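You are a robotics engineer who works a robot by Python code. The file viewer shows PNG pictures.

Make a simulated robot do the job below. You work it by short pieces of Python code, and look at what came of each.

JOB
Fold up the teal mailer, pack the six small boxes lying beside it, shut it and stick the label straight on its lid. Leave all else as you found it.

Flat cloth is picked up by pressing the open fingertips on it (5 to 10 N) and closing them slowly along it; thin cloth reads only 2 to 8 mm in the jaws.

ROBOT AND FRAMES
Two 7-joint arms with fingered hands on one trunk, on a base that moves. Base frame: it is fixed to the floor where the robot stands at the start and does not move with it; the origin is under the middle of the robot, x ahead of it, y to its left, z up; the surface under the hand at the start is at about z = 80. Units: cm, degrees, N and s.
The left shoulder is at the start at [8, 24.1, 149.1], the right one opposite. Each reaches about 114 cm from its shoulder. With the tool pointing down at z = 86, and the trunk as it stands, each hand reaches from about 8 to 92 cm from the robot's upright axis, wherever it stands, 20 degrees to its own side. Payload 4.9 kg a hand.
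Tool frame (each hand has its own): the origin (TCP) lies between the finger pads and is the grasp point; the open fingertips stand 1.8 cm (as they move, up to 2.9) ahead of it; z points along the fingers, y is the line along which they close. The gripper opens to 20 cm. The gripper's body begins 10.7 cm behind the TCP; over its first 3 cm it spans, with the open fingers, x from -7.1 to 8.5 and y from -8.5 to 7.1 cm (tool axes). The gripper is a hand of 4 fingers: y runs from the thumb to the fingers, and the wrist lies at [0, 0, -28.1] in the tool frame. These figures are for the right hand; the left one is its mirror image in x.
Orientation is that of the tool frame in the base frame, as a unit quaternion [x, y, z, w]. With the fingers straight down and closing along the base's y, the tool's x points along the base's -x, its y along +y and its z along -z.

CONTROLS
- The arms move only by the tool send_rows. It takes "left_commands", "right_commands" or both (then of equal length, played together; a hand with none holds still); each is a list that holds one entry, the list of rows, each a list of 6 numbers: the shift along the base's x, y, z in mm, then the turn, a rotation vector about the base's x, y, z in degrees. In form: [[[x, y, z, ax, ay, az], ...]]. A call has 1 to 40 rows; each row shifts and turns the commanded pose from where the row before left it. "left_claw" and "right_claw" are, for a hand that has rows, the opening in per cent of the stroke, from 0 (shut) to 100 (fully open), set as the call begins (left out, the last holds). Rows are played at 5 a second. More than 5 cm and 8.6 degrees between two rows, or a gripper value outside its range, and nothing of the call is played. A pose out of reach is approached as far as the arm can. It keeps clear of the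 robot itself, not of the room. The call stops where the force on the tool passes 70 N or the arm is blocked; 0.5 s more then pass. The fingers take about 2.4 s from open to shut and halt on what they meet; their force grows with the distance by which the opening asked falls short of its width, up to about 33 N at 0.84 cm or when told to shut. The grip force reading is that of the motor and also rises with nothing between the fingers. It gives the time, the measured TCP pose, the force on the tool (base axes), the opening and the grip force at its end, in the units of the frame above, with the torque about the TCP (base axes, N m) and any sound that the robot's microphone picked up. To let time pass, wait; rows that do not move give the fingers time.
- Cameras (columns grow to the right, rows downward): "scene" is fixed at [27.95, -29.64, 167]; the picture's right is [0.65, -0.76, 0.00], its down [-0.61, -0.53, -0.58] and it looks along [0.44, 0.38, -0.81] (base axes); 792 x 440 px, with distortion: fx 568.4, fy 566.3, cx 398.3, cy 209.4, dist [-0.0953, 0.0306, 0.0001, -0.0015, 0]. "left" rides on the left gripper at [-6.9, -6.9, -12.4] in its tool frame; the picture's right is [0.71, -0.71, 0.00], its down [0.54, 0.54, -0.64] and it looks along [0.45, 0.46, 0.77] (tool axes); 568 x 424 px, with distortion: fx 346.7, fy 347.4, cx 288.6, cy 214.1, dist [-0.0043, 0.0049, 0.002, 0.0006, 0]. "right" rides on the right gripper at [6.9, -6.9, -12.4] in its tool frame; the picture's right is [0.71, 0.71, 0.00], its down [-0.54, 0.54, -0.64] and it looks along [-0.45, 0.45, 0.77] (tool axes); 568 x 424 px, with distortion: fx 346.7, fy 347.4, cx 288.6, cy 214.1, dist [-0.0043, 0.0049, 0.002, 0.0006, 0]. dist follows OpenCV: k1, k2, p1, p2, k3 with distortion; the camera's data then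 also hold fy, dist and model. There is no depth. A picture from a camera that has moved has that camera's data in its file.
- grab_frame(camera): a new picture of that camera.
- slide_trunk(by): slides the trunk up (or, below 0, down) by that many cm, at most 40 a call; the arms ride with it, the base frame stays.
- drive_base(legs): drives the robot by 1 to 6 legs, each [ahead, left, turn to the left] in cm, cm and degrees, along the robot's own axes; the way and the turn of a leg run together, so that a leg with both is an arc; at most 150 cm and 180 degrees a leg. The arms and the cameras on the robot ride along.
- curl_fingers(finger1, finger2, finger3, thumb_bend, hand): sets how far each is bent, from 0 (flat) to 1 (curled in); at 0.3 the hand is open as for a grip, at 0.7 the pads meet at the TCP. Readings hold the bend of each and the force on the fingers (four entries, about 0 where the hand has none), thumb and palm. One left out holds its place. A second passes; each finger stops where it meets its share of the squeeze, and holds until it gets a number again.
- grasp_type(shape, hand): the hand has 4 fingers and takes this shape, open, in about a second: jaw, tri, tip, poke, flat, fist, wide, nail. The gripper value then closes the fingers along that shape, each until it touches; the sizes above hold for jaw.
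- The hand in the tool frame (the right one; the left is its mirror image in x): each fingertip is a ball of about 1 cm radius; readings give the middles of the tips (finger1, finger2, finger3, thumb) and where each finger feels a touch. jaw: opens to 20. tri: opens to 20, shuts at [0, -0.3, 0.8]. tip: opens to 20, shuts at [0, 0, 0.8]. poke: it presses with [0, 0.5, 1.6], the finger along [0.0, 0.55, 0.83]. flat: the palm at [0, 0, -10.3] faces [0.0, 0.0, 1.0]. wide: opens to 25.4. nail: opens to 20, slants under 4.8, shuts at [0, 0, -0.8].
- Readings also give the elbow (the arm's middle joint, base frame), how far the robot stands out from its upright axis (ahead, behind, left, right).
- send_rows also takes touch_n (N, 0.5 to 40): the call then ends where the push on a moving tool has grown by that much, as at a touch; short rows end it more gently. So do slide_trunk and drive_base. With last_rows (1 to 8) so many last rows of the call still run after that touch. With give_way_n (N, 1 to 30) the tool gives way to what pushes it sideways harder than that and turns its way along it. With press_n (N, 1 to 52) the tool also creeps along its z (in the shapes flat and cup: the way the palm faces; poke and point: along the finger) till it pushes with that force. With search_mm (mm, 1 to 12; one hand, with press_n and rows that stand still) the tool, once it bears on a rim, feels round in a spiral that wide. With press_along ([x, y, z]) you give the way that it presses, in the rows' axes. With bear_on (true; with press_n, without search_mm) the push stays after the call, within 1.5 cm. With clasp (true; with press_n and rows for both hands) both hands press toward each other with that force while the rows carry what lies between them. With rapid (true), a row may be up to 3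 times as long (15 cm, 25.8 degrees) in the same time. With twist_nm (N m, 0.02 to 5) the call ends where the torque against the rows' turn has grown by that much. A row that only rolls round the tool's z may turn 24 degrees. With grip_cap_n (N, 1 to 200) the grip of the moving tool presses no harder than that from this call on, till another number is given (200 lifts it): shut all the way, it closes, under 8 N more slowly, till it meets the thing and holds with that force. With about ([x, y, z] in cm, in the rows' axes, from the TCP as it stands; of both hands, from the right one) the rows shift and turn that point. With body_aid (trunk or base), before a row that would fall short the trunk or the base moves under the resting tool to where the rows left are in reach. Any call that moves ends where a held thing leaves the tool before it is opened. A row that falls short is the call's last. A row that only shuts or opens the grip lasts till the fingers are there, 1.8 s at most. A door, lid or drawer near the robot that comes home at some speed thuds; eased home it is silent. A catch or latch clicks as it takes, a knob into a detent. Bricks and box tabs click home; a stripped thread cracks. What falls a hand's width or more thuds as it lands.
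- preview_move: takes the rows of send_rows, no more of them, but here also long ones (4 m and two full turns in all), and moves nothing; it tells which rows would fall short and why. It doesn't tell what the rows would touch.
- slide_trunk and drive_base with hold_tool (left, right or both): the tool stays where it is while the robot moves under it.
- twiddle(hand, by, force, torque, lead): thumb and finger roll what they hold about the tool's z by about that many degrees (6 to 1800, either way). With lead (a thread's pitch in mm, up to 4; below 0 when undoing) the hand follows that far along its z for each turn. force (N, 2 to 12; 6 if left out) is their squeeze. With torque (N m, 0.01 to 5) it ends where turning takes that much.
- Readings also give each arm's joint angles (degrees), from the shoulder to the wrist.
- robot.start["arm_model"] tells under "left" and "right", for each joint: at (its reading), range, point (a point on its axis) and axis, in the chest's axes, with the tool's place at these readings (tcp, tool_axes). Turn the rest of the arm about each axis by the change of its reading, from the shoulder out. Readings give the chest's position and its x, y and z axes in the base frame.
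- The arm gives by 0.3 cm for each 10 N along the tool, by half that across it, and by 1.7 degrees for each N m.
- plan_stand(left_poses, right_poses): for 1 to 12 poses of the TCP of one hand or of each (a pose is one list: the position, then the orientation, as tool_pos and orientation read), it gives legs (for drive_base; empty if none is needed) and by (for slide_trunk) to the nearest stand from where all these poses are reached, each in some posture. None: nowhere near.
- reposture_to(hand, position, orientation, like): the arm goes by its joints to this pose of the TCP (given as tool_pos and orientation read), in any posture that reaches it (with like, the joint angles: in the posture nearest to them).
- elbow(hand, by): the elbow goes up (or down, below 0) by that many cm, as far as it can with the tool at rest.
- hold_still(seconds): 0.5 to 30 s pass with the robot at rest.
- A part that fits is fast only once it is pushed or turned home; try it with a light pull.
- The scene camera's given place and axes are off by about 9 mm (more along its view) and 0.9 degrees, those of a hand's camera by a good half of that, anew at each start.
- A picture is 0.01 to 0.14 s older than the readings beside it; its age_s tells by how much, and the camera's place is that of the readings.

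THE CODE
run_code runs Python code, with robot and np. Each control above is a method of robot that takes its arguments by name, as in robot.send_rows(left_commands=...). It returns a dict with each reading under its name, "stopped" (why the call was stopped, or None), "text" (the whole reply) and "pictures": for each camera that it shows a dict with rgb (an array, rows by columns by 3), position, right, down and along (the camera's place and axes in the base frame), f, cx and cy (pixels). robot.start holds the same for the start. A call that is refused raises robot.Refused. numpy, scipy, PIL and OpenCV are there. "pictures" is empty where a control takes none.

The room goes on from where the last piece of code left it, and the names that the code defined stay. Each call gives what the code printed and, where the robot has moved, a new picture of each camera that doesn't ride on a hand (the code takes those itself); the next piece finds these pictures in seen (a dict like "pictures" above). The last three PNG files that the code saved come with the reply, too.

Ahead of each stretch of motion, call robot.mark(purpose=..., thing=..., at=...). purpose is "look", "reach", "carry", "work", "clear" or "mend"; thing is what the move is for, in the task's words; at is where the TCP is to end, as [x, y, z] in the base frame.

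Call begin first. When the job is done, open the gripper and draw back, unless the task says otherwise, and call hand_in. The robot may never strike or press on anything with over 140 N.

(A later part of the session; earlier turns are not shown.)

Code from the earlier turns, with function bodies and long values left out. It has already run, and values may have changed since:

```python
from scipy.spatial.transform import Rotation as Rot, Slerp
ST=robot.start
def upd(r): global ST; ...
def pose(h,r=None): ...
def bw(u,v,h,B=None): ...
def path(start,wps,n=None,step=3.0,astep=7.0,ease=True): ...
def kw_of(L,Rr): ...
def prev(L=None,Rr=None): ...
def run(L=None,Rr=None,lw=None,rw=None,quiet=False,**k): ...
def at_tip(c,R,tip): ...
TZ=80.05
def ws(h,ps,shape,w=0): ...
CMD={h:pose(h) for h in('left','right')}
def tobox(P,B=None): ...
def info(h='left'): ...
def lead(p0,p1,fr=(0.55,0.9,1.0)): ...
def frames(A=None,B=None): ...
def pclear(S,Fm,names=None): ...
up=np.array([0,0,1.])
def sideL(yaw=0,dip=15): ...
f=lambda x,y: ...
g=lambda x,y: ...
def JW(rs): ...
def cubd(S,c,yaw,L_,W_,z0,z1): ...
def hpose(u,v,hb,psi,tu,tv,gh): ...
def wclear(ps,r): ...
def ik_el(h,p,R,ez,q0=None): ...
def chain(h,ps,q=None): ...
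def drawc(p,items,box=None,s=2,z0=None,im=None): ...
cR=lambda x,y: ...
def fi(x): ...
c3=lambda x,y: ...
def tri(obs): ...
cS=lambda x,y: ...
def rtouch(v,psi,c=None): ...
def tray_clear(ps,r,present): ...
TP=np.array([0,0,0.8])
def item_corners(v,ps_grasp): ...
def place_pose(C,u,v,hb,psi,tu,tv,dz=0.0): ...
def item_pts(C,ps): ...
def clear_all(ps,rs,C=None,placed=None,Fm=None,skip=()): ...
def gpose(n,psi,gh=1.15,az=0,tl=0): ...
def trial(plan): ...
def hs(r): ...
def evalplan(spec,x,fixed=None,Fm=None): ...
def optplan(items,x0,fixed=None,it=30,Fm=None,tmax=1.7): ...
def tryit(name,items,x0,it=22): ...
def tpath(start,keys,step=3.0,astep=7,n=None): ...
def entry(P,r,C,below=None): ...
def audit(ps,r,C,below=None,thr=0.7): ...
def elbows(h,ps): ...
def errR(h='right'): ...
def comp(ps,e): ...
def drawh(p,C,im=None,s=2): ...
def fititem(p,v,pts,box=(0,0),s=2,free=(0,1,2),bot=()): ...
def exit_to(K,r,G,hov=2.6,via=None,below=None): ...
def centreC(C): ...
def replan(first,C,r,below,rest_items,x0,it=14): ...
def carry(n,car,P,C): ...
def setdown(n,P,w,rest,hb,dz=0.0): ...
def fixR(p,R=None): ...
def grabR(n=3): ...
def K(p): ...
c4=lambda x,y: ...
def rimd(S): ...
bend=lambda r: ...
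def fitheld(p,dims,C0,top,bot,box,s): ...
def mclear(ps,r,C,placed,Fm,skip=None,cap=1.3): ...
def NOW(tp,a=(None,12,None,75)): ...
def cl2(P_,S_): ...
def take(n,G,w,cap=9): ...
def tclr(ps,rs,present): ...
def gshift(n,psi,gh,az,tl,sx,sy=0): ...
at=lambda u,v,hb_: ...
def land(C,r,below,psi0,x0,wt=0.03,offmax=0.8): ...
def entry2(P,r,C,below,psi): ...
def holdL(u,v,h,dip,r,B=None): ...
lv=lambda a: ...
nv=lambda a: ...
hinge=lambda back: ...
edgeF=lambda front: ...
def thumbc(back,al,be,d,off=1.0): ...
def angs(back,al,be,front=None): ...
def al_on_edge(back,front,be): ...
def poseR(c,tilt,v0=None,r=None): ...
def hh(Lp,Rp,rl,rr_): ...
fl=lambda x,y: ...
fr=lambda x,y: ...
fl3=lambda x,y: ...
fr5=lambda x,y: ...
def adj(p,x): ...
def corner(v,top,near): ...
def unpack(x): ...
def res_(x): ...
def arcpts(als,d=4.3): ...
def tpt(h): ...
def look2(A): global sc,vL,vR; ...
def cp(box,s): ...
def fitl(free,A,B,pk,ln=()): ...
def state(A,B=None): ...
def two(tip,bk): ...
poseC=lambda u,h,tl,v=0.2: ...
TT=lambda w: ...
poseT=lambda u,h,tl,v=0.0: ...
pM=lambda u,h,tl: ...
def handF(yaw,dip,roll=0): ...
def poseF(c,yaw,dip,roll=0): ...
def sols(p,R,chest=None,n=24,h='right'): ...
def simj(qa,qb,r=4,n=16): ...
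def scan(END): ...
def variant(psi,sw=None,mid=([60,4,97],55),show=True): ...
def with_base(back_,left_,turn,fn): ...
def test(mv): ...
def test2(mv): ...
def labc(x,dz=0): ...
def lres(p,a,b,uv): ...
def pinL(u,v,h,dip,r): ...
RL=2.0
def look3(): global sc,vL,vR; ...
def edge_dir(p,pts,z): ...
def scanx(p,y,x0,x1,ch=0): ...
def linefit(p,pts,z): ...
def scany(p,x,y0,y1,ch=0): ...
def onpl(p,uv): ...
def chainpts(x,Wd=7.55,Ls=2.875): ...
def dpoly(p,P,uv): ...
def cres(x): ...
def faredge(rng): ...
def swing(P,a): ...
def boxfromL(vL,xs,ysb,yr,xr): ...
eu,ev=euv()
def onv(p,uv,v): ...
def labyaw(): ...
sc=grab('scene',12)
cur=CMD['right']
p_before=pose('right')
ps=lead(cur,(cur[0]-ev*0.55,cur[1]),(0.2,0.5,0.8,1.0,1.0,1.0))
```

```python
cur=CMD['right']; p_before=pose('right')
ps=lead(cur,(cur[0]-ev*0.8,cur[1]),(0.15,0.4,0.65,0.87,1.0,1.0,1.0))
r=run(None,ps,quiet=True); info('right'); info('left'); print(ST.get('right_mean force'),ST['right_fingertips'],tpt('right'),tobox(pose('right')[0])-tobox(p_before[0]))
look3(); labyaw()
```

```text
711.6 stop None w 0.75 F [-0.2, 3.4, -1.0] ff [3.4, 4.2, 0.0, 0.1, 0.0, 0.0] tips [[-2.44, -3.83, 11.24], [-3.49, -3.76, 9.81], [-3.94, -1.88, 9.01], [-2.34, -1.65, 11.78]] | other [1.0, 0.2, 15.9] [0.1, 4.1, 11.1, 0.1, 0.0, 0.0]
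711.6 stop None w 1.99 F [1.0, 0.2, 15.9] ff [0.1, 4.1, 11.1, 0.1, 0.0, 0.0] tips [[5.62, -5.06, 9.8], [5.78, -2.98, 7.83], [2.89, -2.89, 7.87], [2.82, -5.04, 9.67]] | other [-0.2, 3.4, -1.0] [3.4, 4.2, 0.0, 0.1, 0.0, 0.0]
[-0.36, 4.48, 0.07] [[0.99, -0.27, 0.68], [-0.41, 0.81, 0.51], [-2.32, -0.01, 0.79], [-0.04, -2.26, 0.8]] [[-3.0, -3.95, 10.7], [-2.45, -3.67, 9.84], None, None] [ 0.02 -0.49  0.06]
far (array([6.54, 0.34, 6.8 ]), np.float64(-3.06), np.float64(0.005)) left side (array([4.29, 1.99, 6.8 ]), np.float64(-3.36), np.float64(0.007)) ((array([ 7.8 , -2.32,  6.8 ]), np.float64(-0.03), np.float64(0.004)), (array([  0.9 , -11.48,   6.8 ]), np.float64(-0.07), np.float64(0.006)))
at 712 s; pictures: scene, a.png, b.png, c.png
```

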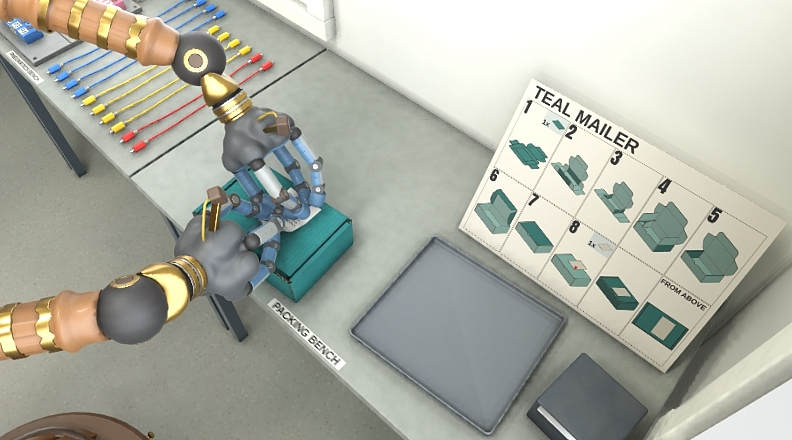

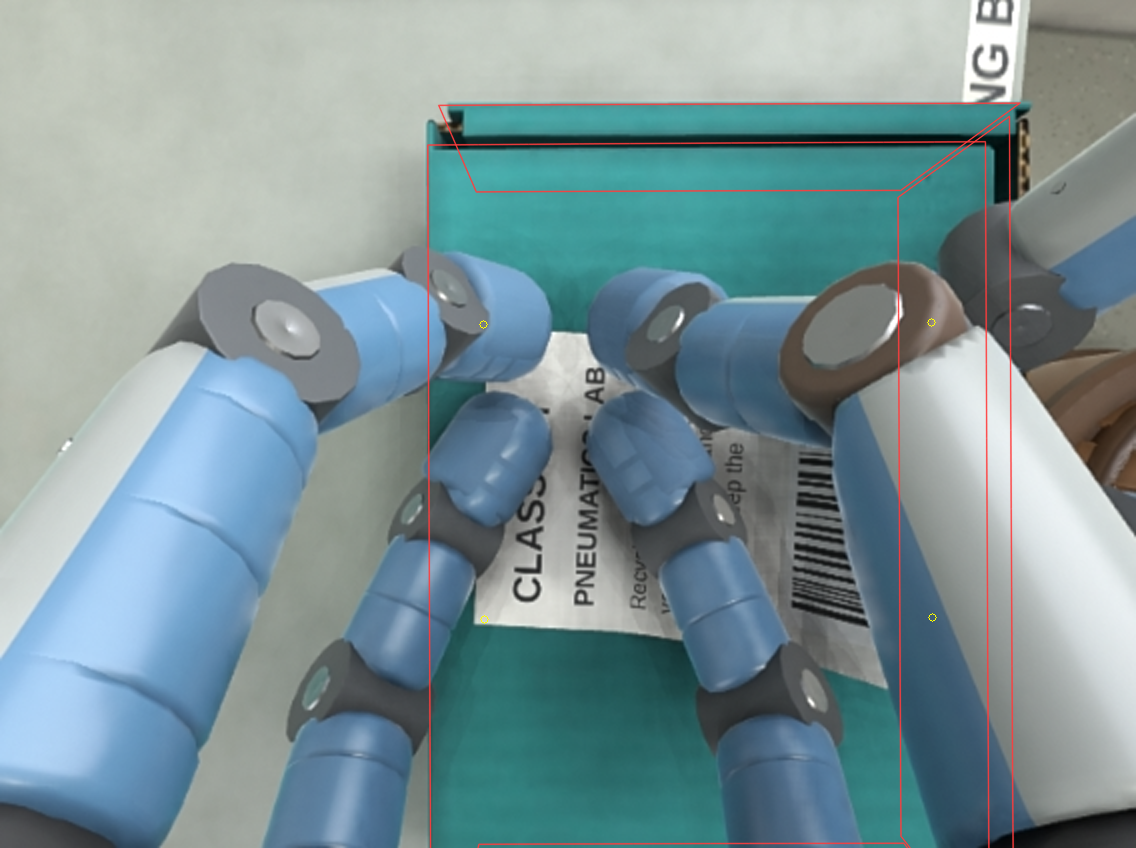

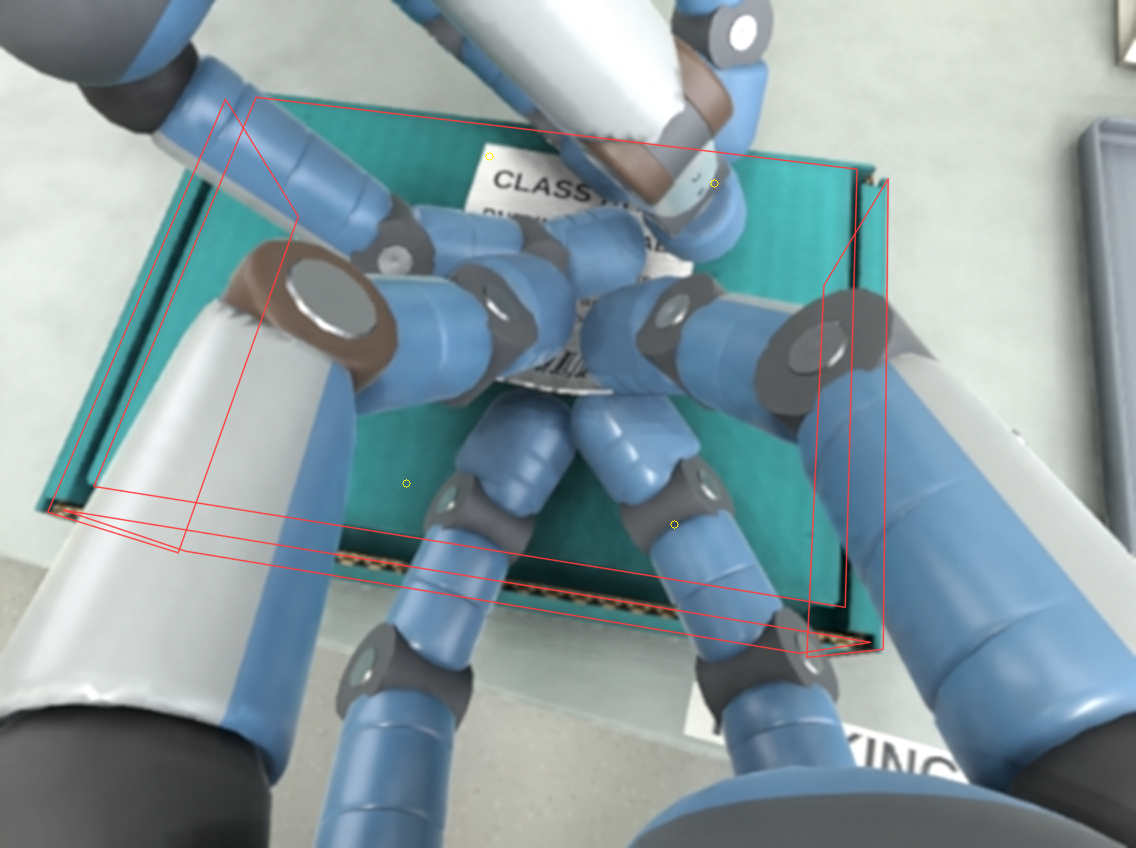

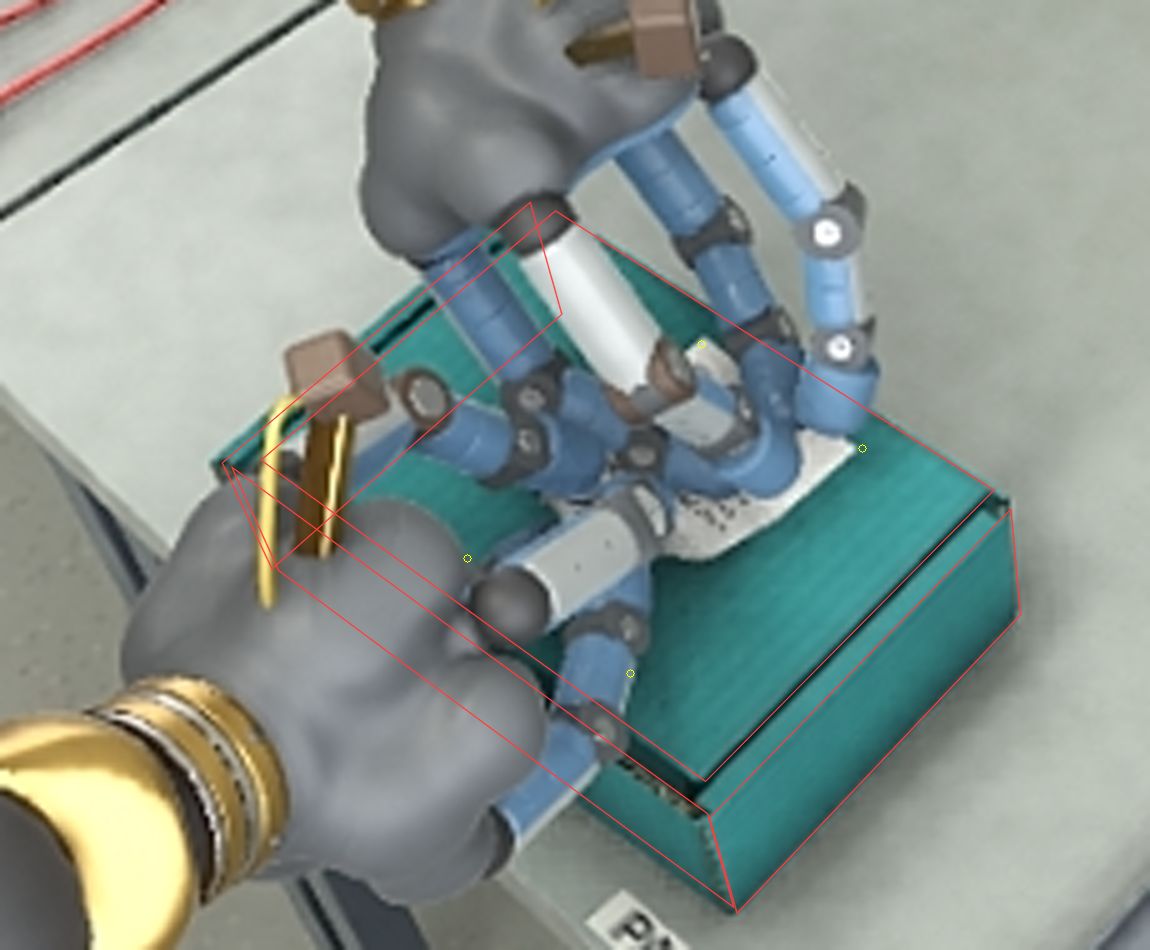

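```python
cur=CMD['right']
ps=lead(cur,(cur[0]+ev*0.7,cur[1]),(0.45,0.9,1.0))
robot.mark(purpose='clear',thing='label',at=[round(float(x),1) for x in ps[-1][0]])
r=run(None,ps,quiet=True); info('right')
t0=ST['clock']
r=upd(robot.send_rows(right_commands=[[[0]*6]],right_claw=2.6*5)); print(ST['clock']-t0,ST.get('right_mean force')); info('right'); info('left'); print(ST['right_fingertips'],tpt('right'),tpt('left'))
look3(); labyaw()
```

```text
713.1 stop None w 0.97 F [0.0, -2.4, -0.7] ff [3.2, 5.2, 0.1, 0.1, 0.0, 0.0] tips [[-2.67, -3.57, 11.13], [-3.6, -3.57, 9.71], [-4.13, -1.41, 8.95], [-2.54, -1.19, 11.72]] | other [0.3, 1.3, 15.7] [0.0, 3.7, 11.9, 0.0, 0.1, 0.0]
1.3999999999999773 [-0.17, -0.2, -0.72]
714.5 stop None w 2.2 F [-0.4, 2.0, 0.0] ff [0.0, 0.6, 0.0, 0.0, 0.0, 0.0] tips [[-2.4, -3.75, 11.37], [-3.68, -3.64, 9.5], [-4.12, -1.43, 8.94], [-2.52, -1.21, 11.71]] | other [0.1, 0.7, 14.3] [0.0, 2.6, 12.0, 0.1, 0.0, 0.0]
714.5 stop None w 1.96 F [0.1, 0.7, 14.3] ff [0.0, 2.6, 12.0, 0.1, 0.0, 0.0] tips [[5.56, -5.05, 9.77], [5.72, -2.97, 7.79], [2.85, -2.94, 7.93], [2.76, -5.03, 9.63]] | other [-0.4, 2.0, 0.0] [0.0, 0.6, 0.0, 0.0, 0.0, 0.0]
[[1.45, -0.18, 0.72], [-0.35, 1.2, 0.58], [-2.32, -0.01, 0.79], [-0.04, -2.26, 0.8]] [None, [-2.7, -3.59, 9.72], None, None] [None, [5.83, -2.65, 6.87], [2.9, -2.62, 6.86], None]
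far (array([6.55, 0.39, 6.8 ]), np.float64(-3.15), np.float64(0.04)) left side (array([4.25, 2.02, 6.8 ]), np.float64(-3.36), np.float64(0.007)) ((array([ 7.8 , -2.25,  6.8 ]), np.float64(0.12), np.float64(0.003)), (array([  0.91, -11.37,   6.8 ]), np.float64(-0.02), np.float64(0.003)))
at 715 s; pictures: scene, a.png, b.png, c.png
```

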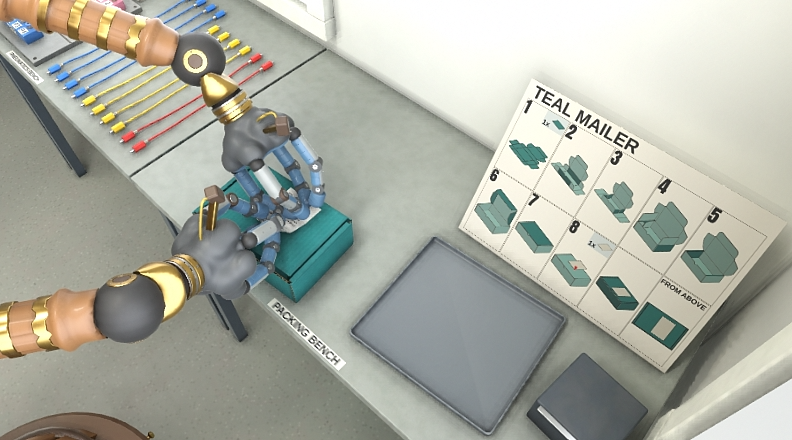

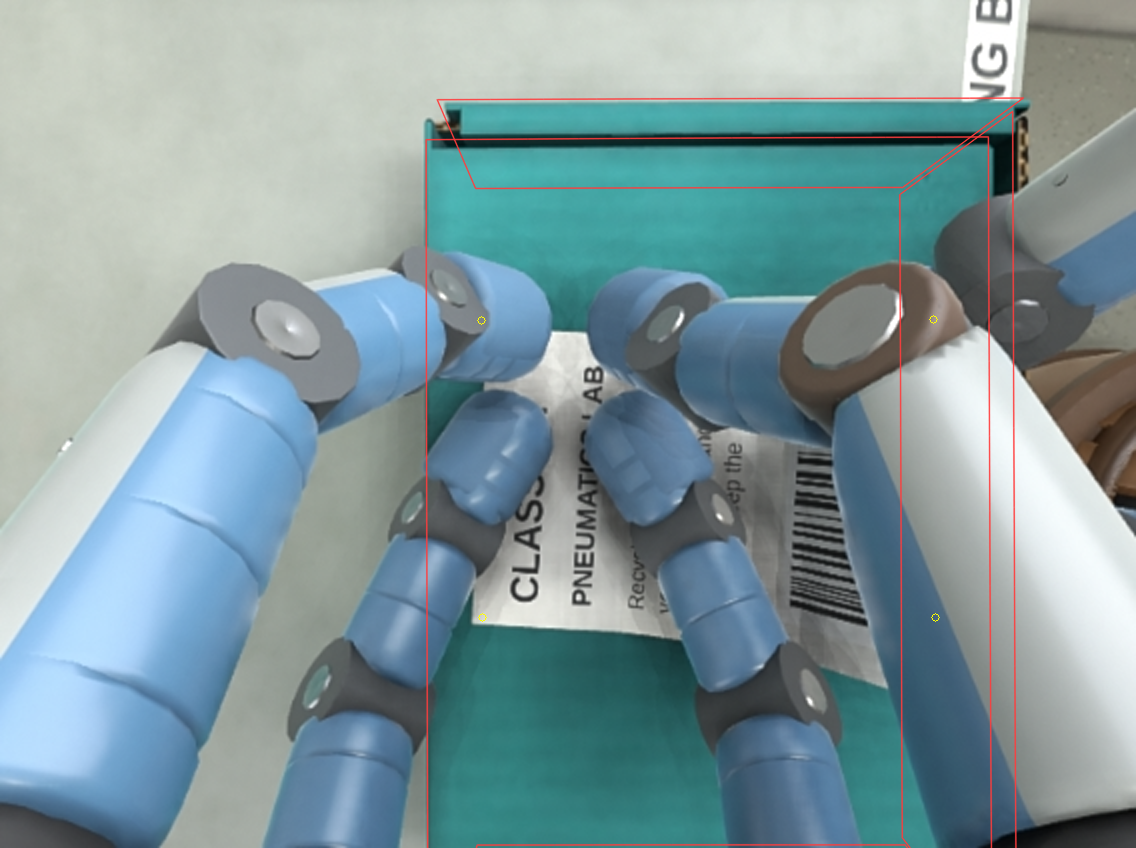

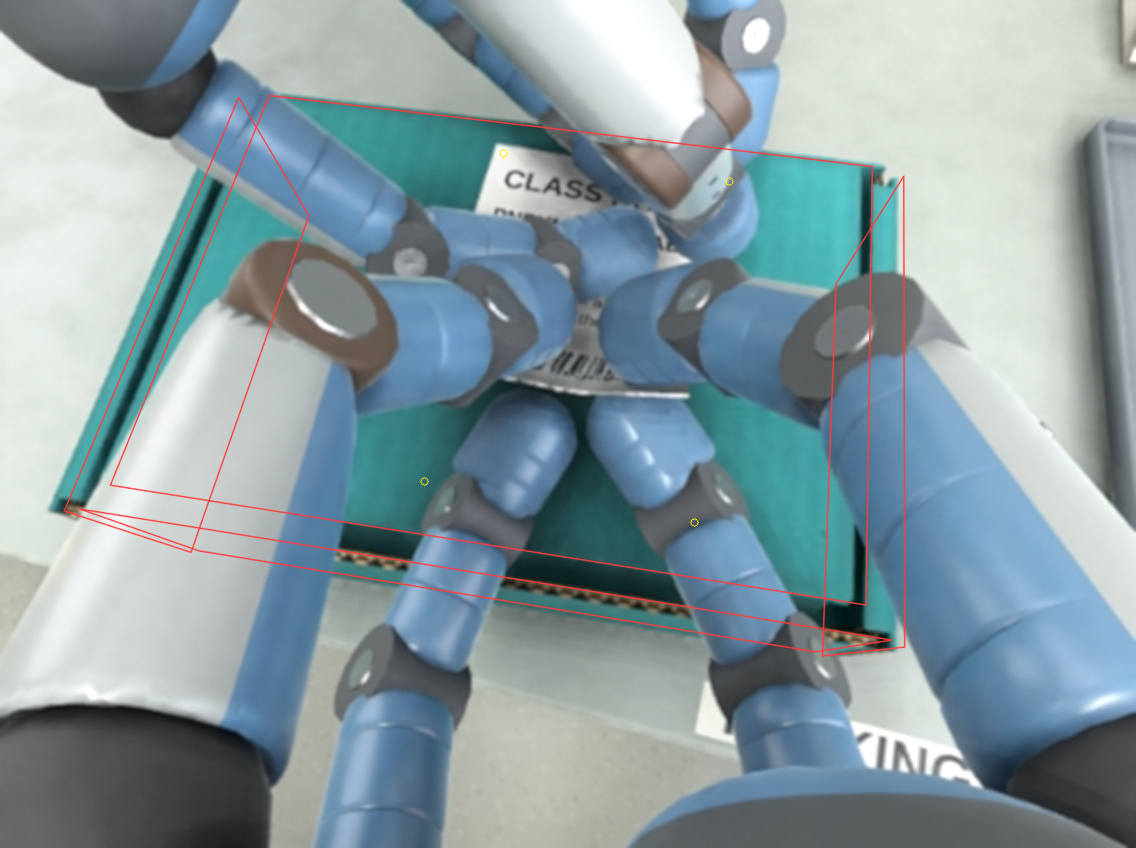

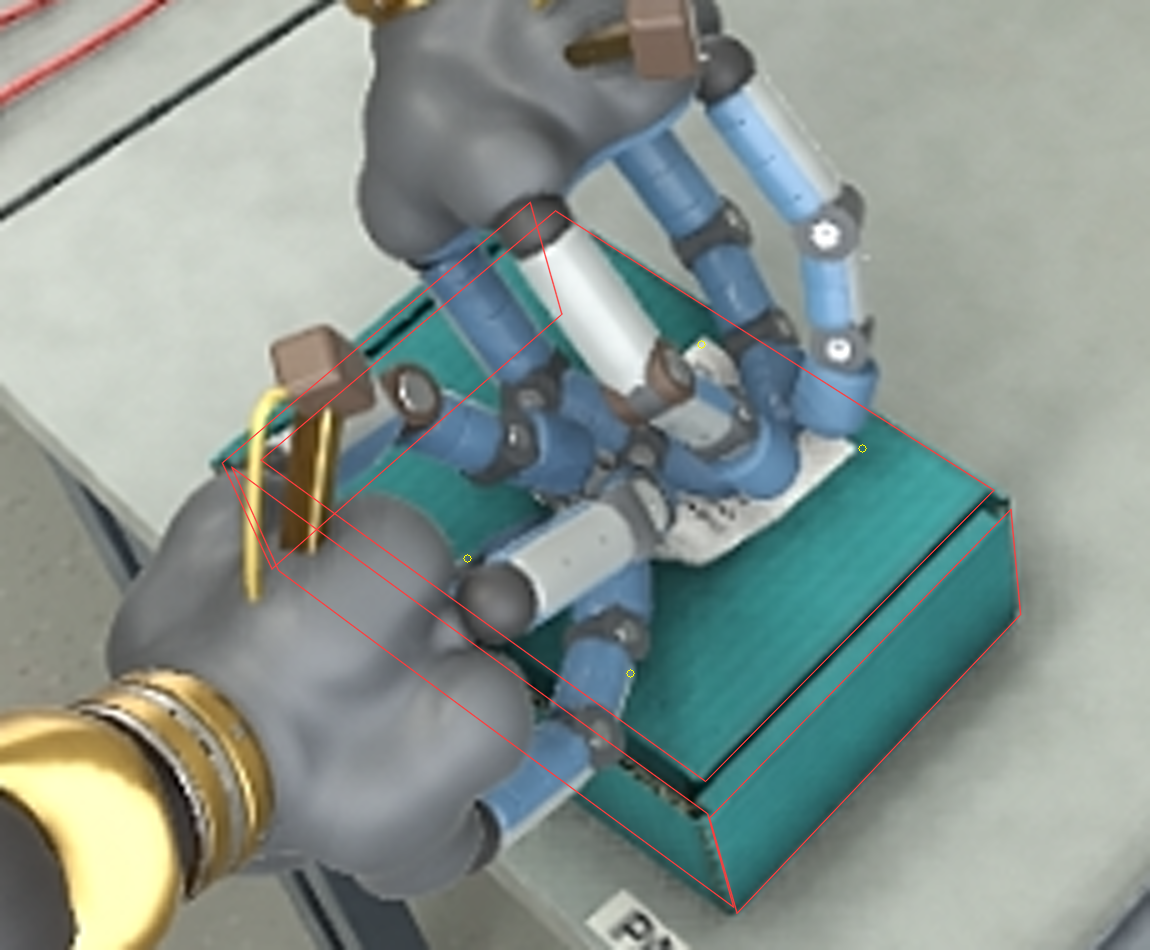

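```python
r=upd(robot.hold_still(seconds=1.2)); print(ST.get('right_mean force')); info('right'); info('left'); print(ST['right_fingertips'],ST['right_bend'],tpt('right'),tpt('left'))
look3(); labyaw()
```

```text
[-0.08, 0.05, 0.1]
715.7 stop None w 2.63 F [-0.7, 0.1, 0.5] ff [0.0, 0.1, 0.0, 0.0, 0.0, 0.0] tips [[-2.04, -4.44, 11.84], [-3.57, -4.8, 9.07], [-4.13, -1.61, 9.05], [-2.54, -1.39, 11.83]] | other [-1.2, 1.4, 15.1] [0.0, 3.8, 10.9, 0.1, 0.1, 0.1]
715.7 stop None w 1.9 F [-1.2, 1.4, 15.1] ff [0.0, 3.8, 10.9, 0.1, 0.1, 0.1] tips [[5.58, -5.04, 9.77], [5.65, -3.03, 7.87], [2.86, -2.93, 7.94], [2.78, -5.02, 9.63]] | other [-0.7, 0.1, 0.5] [0.0, 0.1, 0.0, 0.0, 0.0, 0.0]
[[2.17, -0.09, 0.8], [0.0, 2.25, 0.82], [-2.32, -0.01, 0.79], [-0.04, -2.26, 0.8]] [0.65, 0.65, 0.65, 0.65] [] [None, [5.54, -2.87, 6.8], [2.82, -2.63, 6.86], None]
far (array([6.56, 0.41, 6.8 ]), np.float64(-3.11), np.float64(0.03)) left side (array([4.26, 2.02, 6.8 ]), np.float64(-3.43), np.float64(0.006)) ((array([ 7.79, -2.24,  6.8 ]), np.float64(0.1), np.float64(0.003)), (array([  0.93, -11.37,   6.8 ]), np.float64(-0.02), np.float64(0.003)))
at 716 s; pictures: scene, a.png, b.png, c.png
```

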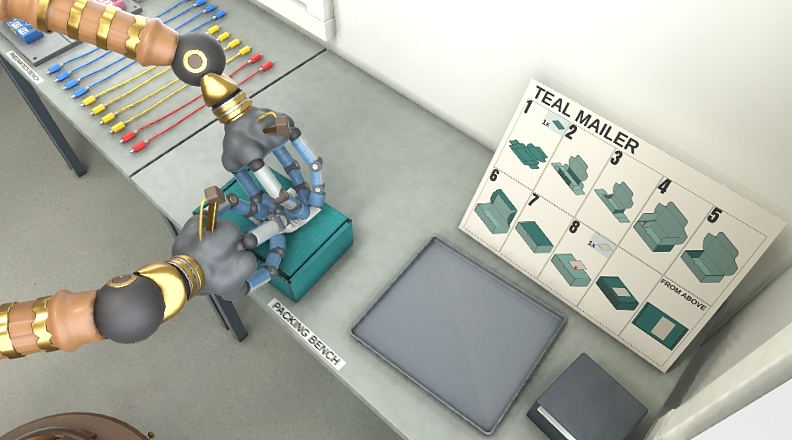

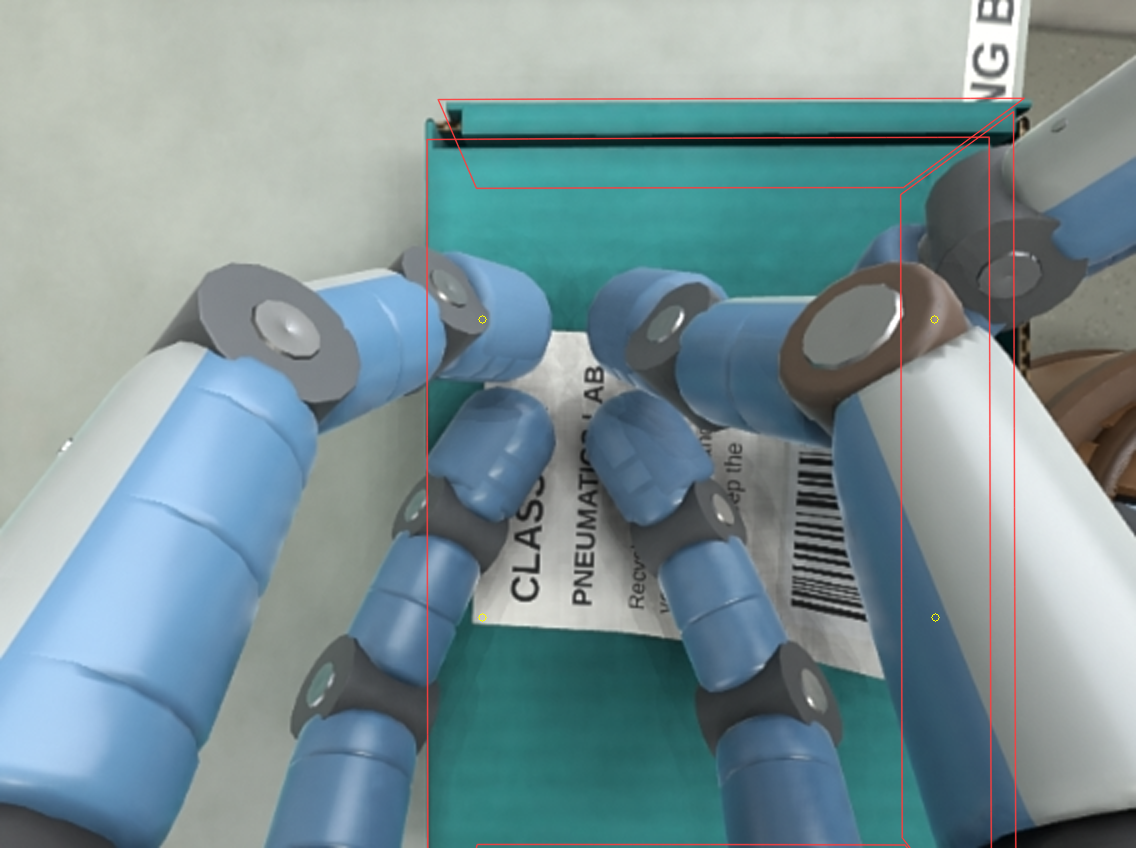

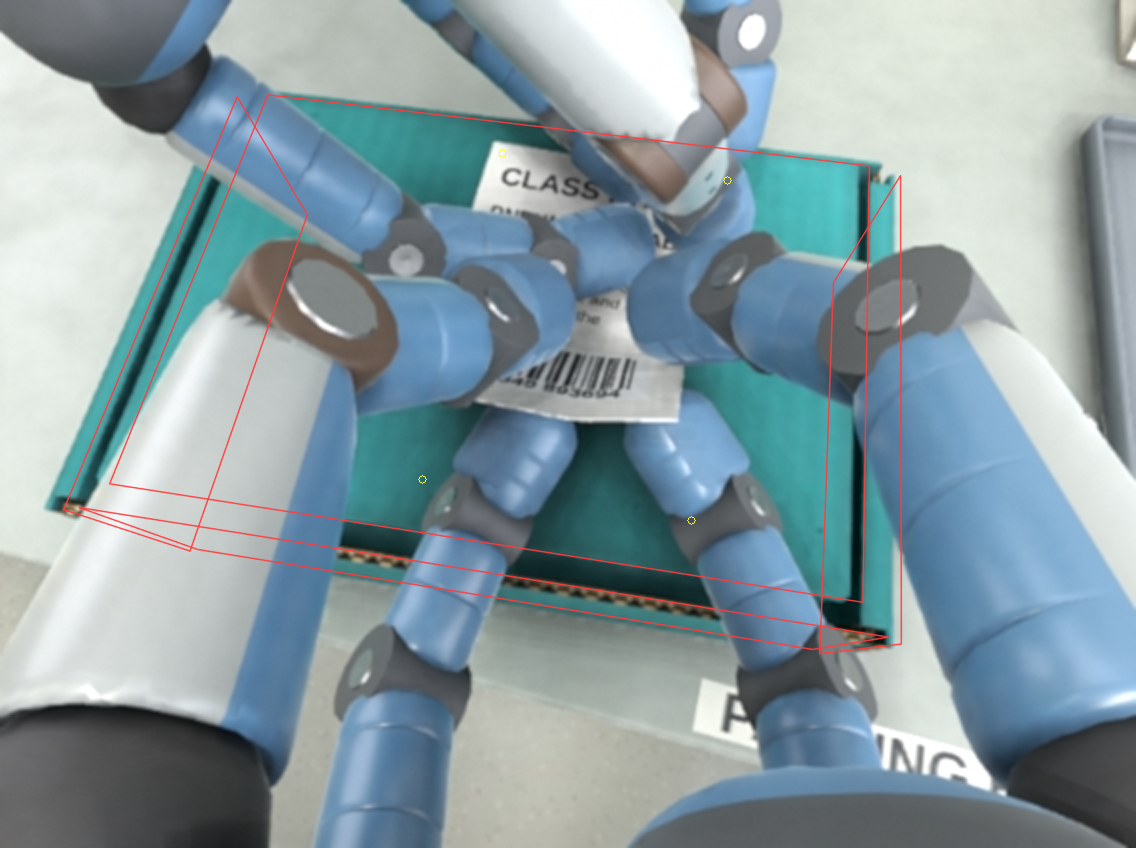

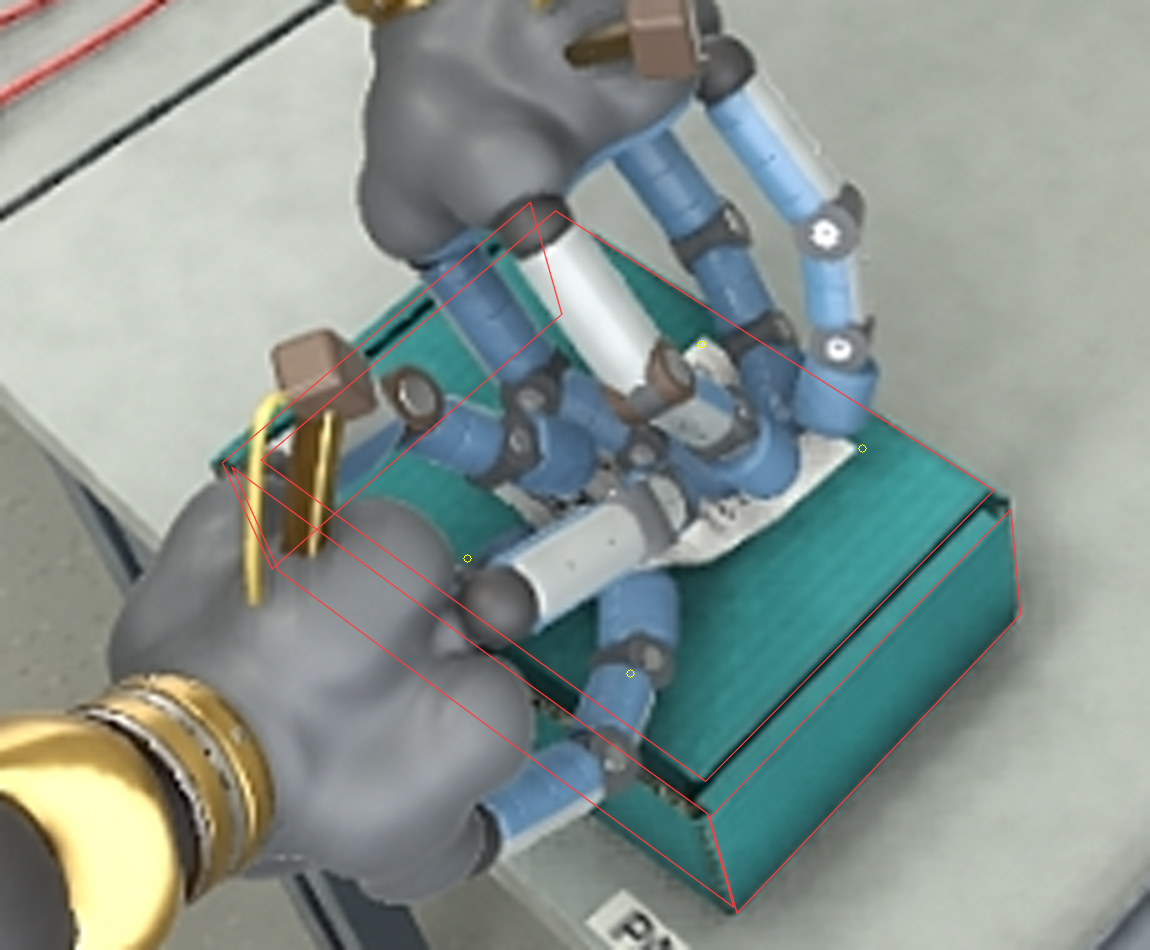

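```python
cur=CMD['right']
ps=path(cur,[(cur[0]-eu*2.2+up*0.25,cur[1]),(cur[0]-eu*4.8+up*1.3,cur[1])],n=9)
pv=prev(None,ps)
robot.mark(purpose='clear',thing='label',at=[round(float(x),1) for x in ps[-1][0]])
r=run(None,ps,quiet=True,touch_n=3.5); info('right'); info('left'); print(ST['right_elbow'],ST['right_joint angles'])
look3(); labyaw()
```

```text
every row is in reach
right fingertips at the last pose, as now bent (base frame): [[50.7, 18.5, 93.1], [49.1, 18.0, 90.3], [48.4, 21.2, 90.3], [49.9, 21.6, 93.1]]
718.3 stop None w 2.63 F [-1.2, 0.3, 0.6] ff [0.1, 0.0, 0.1, 0.1, 0.1, 0.0] tips [[-6.85, -4.29, 13.23], [-8.38, -4.65, 10.46], [-8.94, -1.46, 10.44], [-7.35, -1.23, 13.22]] | other [0.1, -0.4, 15.5] [0.0, 2.3, 13.0, 0.0, 0.0, 0.1]
718.3 stop None w 1.98 F [0.1, -0.4, 15.5] ff [0.0, 2.3, 13.0, 0.0, 0.0, 0.1] tips [[5.56, -5.07, 9.79], [5.74, -2.98, 7.92], [2.84, -2.95, 7.96], [2.76, -5.05, 9.66]] | other [-1.2, 0.3, 0.6] [0.1, 0.0, 0.1, 0.1, 0.1, 0.0]
[-9.46, 35.76, 113.06] [76.7, -39.8, -46.4, 115.0, 27.9, -53.2, 63.8]
far (array([6.56, 0.38, 6.8 ]), np.float64(-3.21), np.float64(0.03)) left side (array([4.25, 2.02, 6.8 ]), np.float64(-3.37), np.float64(0.008)) ((array([ 7.8 , -2.28,  6.8 ]), np.float64(0.12), np.float64(0.003)), (array([  0.9 , -11.38,   6.8 ]), np.float64(0.04), np.float64(0.005)))
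at 718 s; pictures: scene, a.png, b.png, c.png
```

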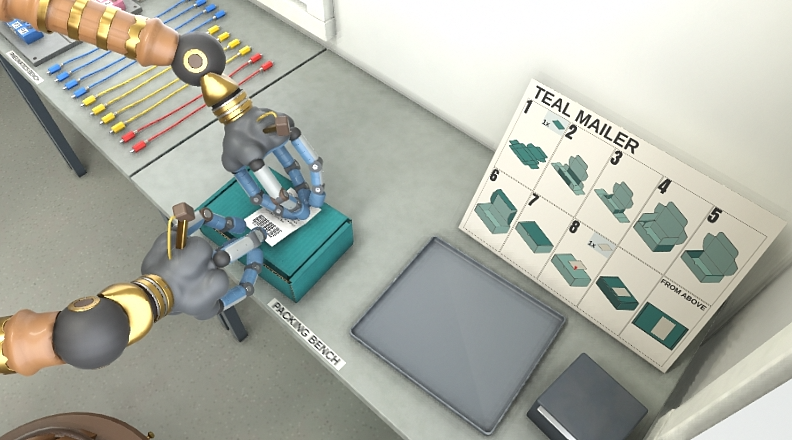

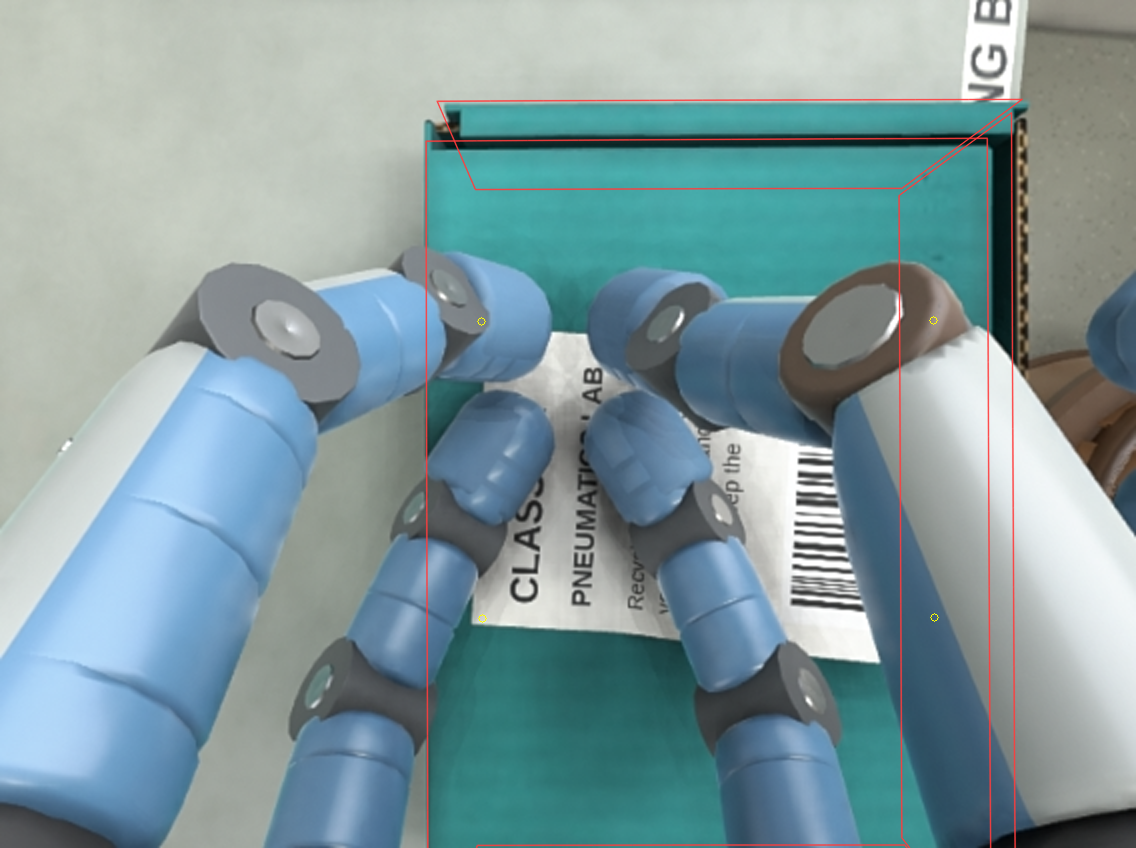

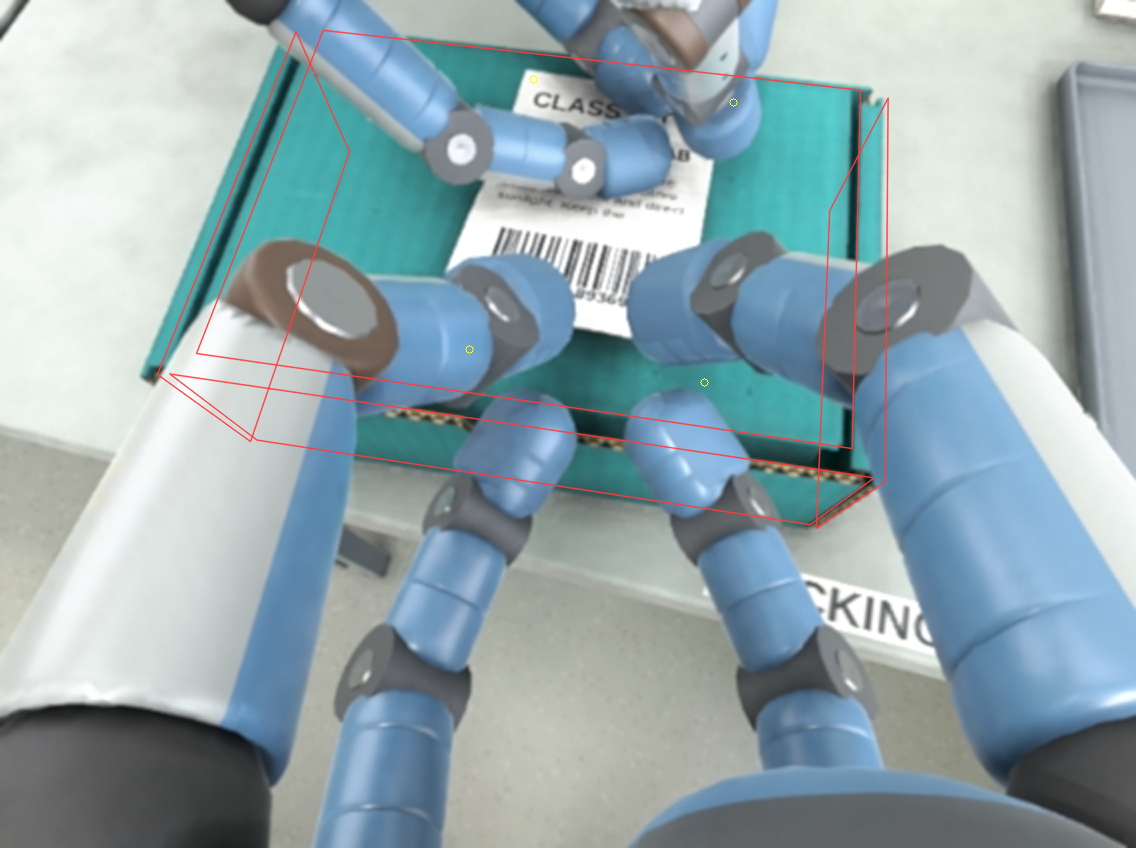

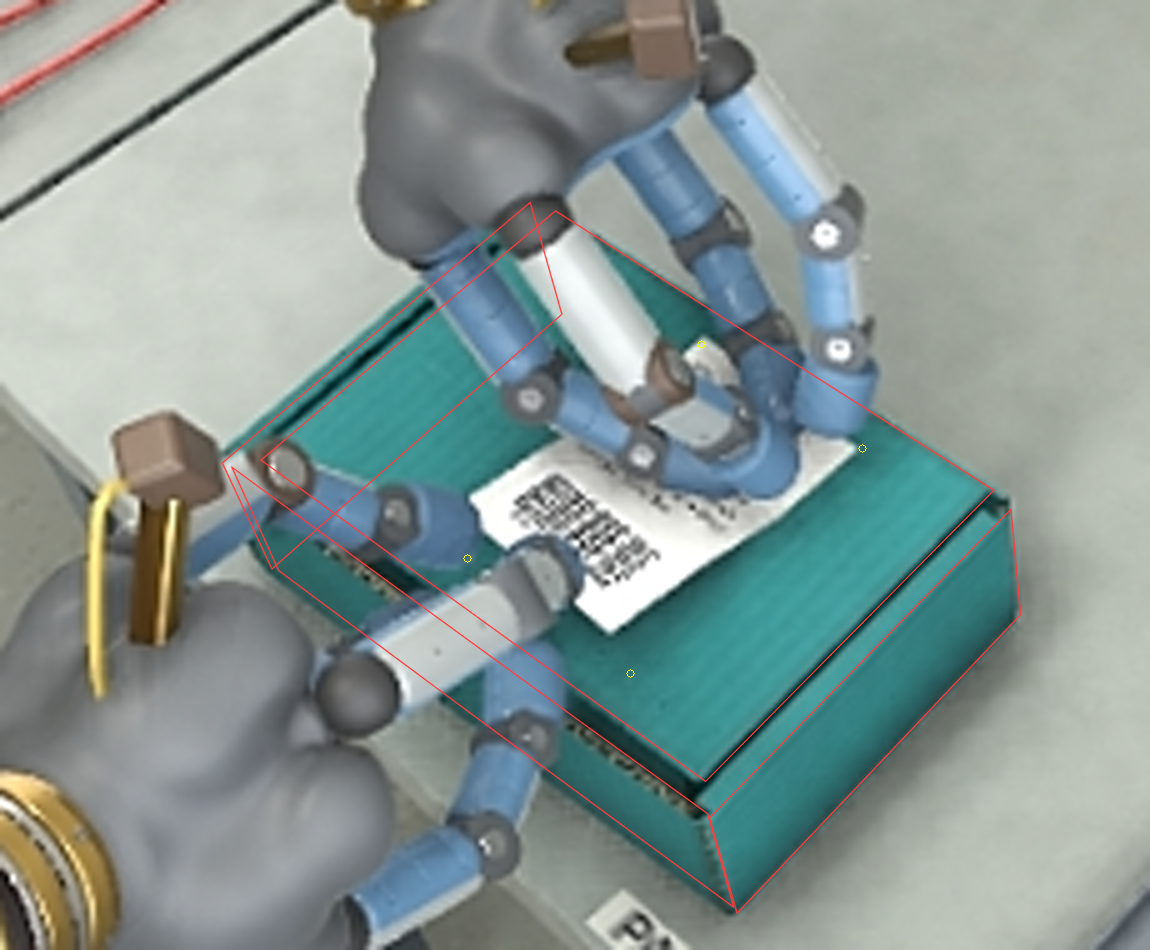

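```python
RD=2.7; TD=np.array([RD/2,RD/2,0.8])
DABS=[(2.65,-4.55),(-1.35,-4.3),(-1.25,-1.8),(-1.15,0.7),(2.8,0.5)]
cur=CMD['right']
for end in [((47,2,104),25,38),((45,6,102),22,35)]:
    RE=at_tip(np.array(end[0],float),handF(end[1],end[2]),TP)
    mid=(cur[0]*0.62+RE[0]*0.38+np.array([-1.8,0,1.0]),Slerp([0,1],Rot.concatenate([cur[1],RE[1]]))(.35))
    psR=path(cur,[mid,RE],step=2.6); c_=chain('right',psR); print(len(psR),[(c[0].round(0).tolist(),round(c[1],1),c[2].round(0).tolist()) for c in c_[::4]+[c_[-1]]])
    pv=prev(None,psR)
    rr=np.minimum(2.3+np.arange(1,len(psR)+1)*0.85,7)
    for q,r_ in zip(psR,rr):
        S,lab=ws('right',q,JW([r_]*4)); d=pclear(S,frames()); k=min(d,key=lambda k:d[k].min()); print(round(d[k].min(),1),round((S[:,2]-S[:,3]).min()-TZ,1),hh(pose('left'),q,RL,r_)[0],end=' | ')
    print()
LP=[pinL(u,v,7.9,50,RD) for u,v in DABS]
pv=prev(LP,None)
for q in LP:
    S,lab=ws('left',q,JW([RD]*4)); d=pclear(S,frames()); m=np.array([not l.endswith('.0') for l in lab]); print([(lab[i],round(float(d['lid'][i]),2)) for i in np.argsort(d['lid'])[:5]],hh(q,RE,RD,7)[0])
```

```text
11 [([77.0, -40.0, -46.0, 116.0, 27.0, -55.0, 65.0], np.float64(0.0), [-9.0, 36.0, 113.0]), ([79.0, -33.0, -46.0, 126.0, 27.0, -73.0, 70.0], np.float64(0.0), [-8.0, 31.0, 110.0]), ([85.0, -17.0, -51.0, 128.0, 32.0, -88.0, 80.0], np.float64(0.0), [-4.0, 20.0, 106.0]), ([86.0, -11.0, -53.0, 127.0, 35.0, -90.0, 84.0], np.float64(0.0), [-3.0, 16.0, 105.0])]
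every row is in reach
right fingertips at the last pose, as now bent (base frame): [[48.6, 0.9, 105.4], [46.9, 0.0, 102.8], [45.5, 2.9, 102.8], [47.3, 3.8, 105.4]]
3.2 9.0 5.0 | 4.6 10.1 6.2 | 5.8 11.2 7.3 | 6.9 12.1 8.2 | 8.5 13.0 9.1 | 10.4 14.0 10.3 | 11.5 15.2 11.8 | 12.5 16.5 13.5 | 13.8 17.6 14.8 | 15.0 18.6 15.9 | 15.7 19.0 16.5 | 
9 [([77.0, -40.0, -46.0, 116.0, 27.0, -55.0, 64.0], np.float64(0.0), [-10.0, 36.0, 113.0]), ([77.0, -35.0, -43.0, 127.0, 28.0, -72.0, 69.0], np.float64(0.0), [-9.0, 32.0, 111.0]), ([81.0, -23.0, -45.0, 130.0, 32.0, -85.0, 76.0], np.float64(0.0), [-6.0, 25.0, 107.0]), ([81.0, -23.0, -45.0, 130.0, 32.0, -85.0, 76.0], np.float64(0.0), [-6.0, 25.0, 107.0])]
every row is in reach
right fingertips at the last pose, as now bent (base frame): [[46.5, 4.9, 103.4], [44.8, 4.0, 100.8], [43.6, 7.0, 100.8], [45.3, 7.7, 103.4]]
3.3 9.0 5.2 | 4.9 10.1 6.6 | 6.3 11.2 8.1 | 7.5 12.2 9.0 | 9.0 13.1 10.1 | 11.0 14.1 11.5 | 12.6 15.4 13.1 | 13.4 16.4 14.5 | 13.9 16.8 15.2 | 
every row is in reach
left fingertips at the last pose, as now bent (base frame): [[61.2, 21.6, 89.5], [61.1, 23.8, 87.7], [58.3, 23.5, 87.7], [58.4, 21.4, 89.5]]
[('f3.2', 0.06), ('f2.2', 0.08), ('f3.2', 0.26), ('f2.2', 0.29), ('f3.1', 0.36)] 12.6
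[('f3.2', 0.03), ('f2.2', 0.05), ('f3.2', 0.24), ('f2.2', 0.26), ('f3.1', 0.34)] 9.8
[('f3.2', 0.03), ('f2.2', 0.05), ('f3.2', 0.24), ('f2.2', 0.27), ('f3.1', 0.34)] 11.2
[('f3.2', 0.04), ('f2.2', 0.06), ('f3.2', 0.24), ('f2.2', 0.27), ('f3.1', 0.34)] 13.0
[('f3.2', 0.06), ('f2.2', 0.08), ('f3.2', 0.26), ('f2.2', 0.29), ('f3.1', 0.36)] 15.0
at 718 s; pictures: scene
```

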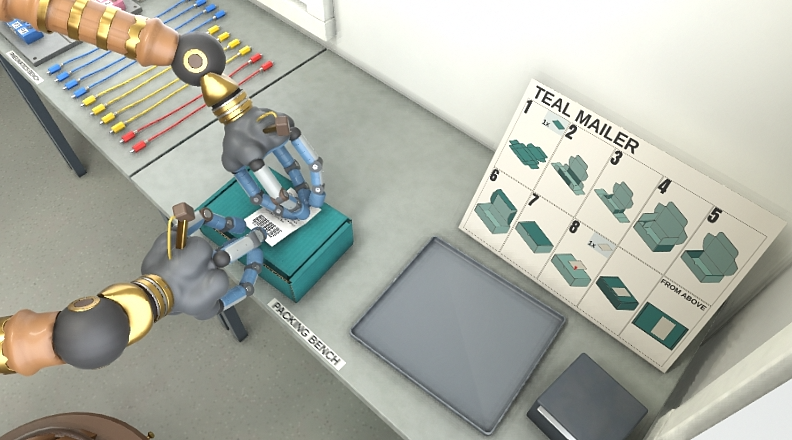

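```python
boxpts=np.array([bw(u,v,h) for u in np.linspace(-7.3,7.9,6) for v in np.linspace(-11.5,11.5,9) for h in (0,6.8)])
o=np.array(sc['position'])
def occl(q,r_):
    S,lab=ws('right',q,JW([r_]*4)); D=boxpts-o; L_=np.linalg.norm(D,axis=1); D=D/L_[:,None]; C=S[:,:3]-o; t=C@D.T
    return (np.sqrt(np.maximum((C**2).sum(1)[:,None]-t**2,0))-S[:,3:4]).min()
for end in [((45,6,102),22,35),((41,12,100),15,35),((39,14,101),12,36),((40,9,99),18,33),((38,11,100),15,35)]:
    RE=at_tip(np.array(end[0],float),handF(end[1],end[2]),TP)
    mid=(cur[0]*0.6+RE[0]*0.4+np.array([-0.6,0,0.5]),Slerp([0,1],Rot.concatenate([cur[1],RE[1]]))(.35))
    psR=path(cur,[mid,RE],step=2.6); c_=chain('right',psR); print(end,len(psR),round(occl(RE,6),1),c_[-1][0].round(0).tolist(),c_[-1][2].round(0).tolist(),robot.preview_move(**kw_of(None,psR))['text'][:150].split('\n')[0])
```

```text
((45, 6, 102), 22, 35) 9 -0.9 [82.0, -24.0, -45.0, 130.0, 32.0, -86.0, 75.0] [-6.0, 25.0, 107.0] every row is in reach
((41, 12, 100), 15, 35) 8 -0.9 [75.0, -40.0, -39.0, 135.0, 25.0, -75.0, 70.0] [-11.0, 35.0, 113.0] every row is in reach
((39, 14, 101), 12, 36) 8 0.2 [73.0, -47.0, -38.0, 138.0, 21.0, -72.0, 70.0] [-13.0, 39.0, 116.0] every row is in reach
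((40, 9, 99), 18, 33) 9 0.2 [74.0, -36.0, -33.0, 133.0, 34.0, -78.0, 66.0] [-11.0, 32.0, 111.0] every row is in reach
((38, 11, 100), 15, 35) 9 1.4 [72.0, -42.0, -33.0, 137.0, 29.0, -76.0, 67.0] [-12.0, 36.0, 113.0] every row is in reach
at 718 s; pictures: scene
```

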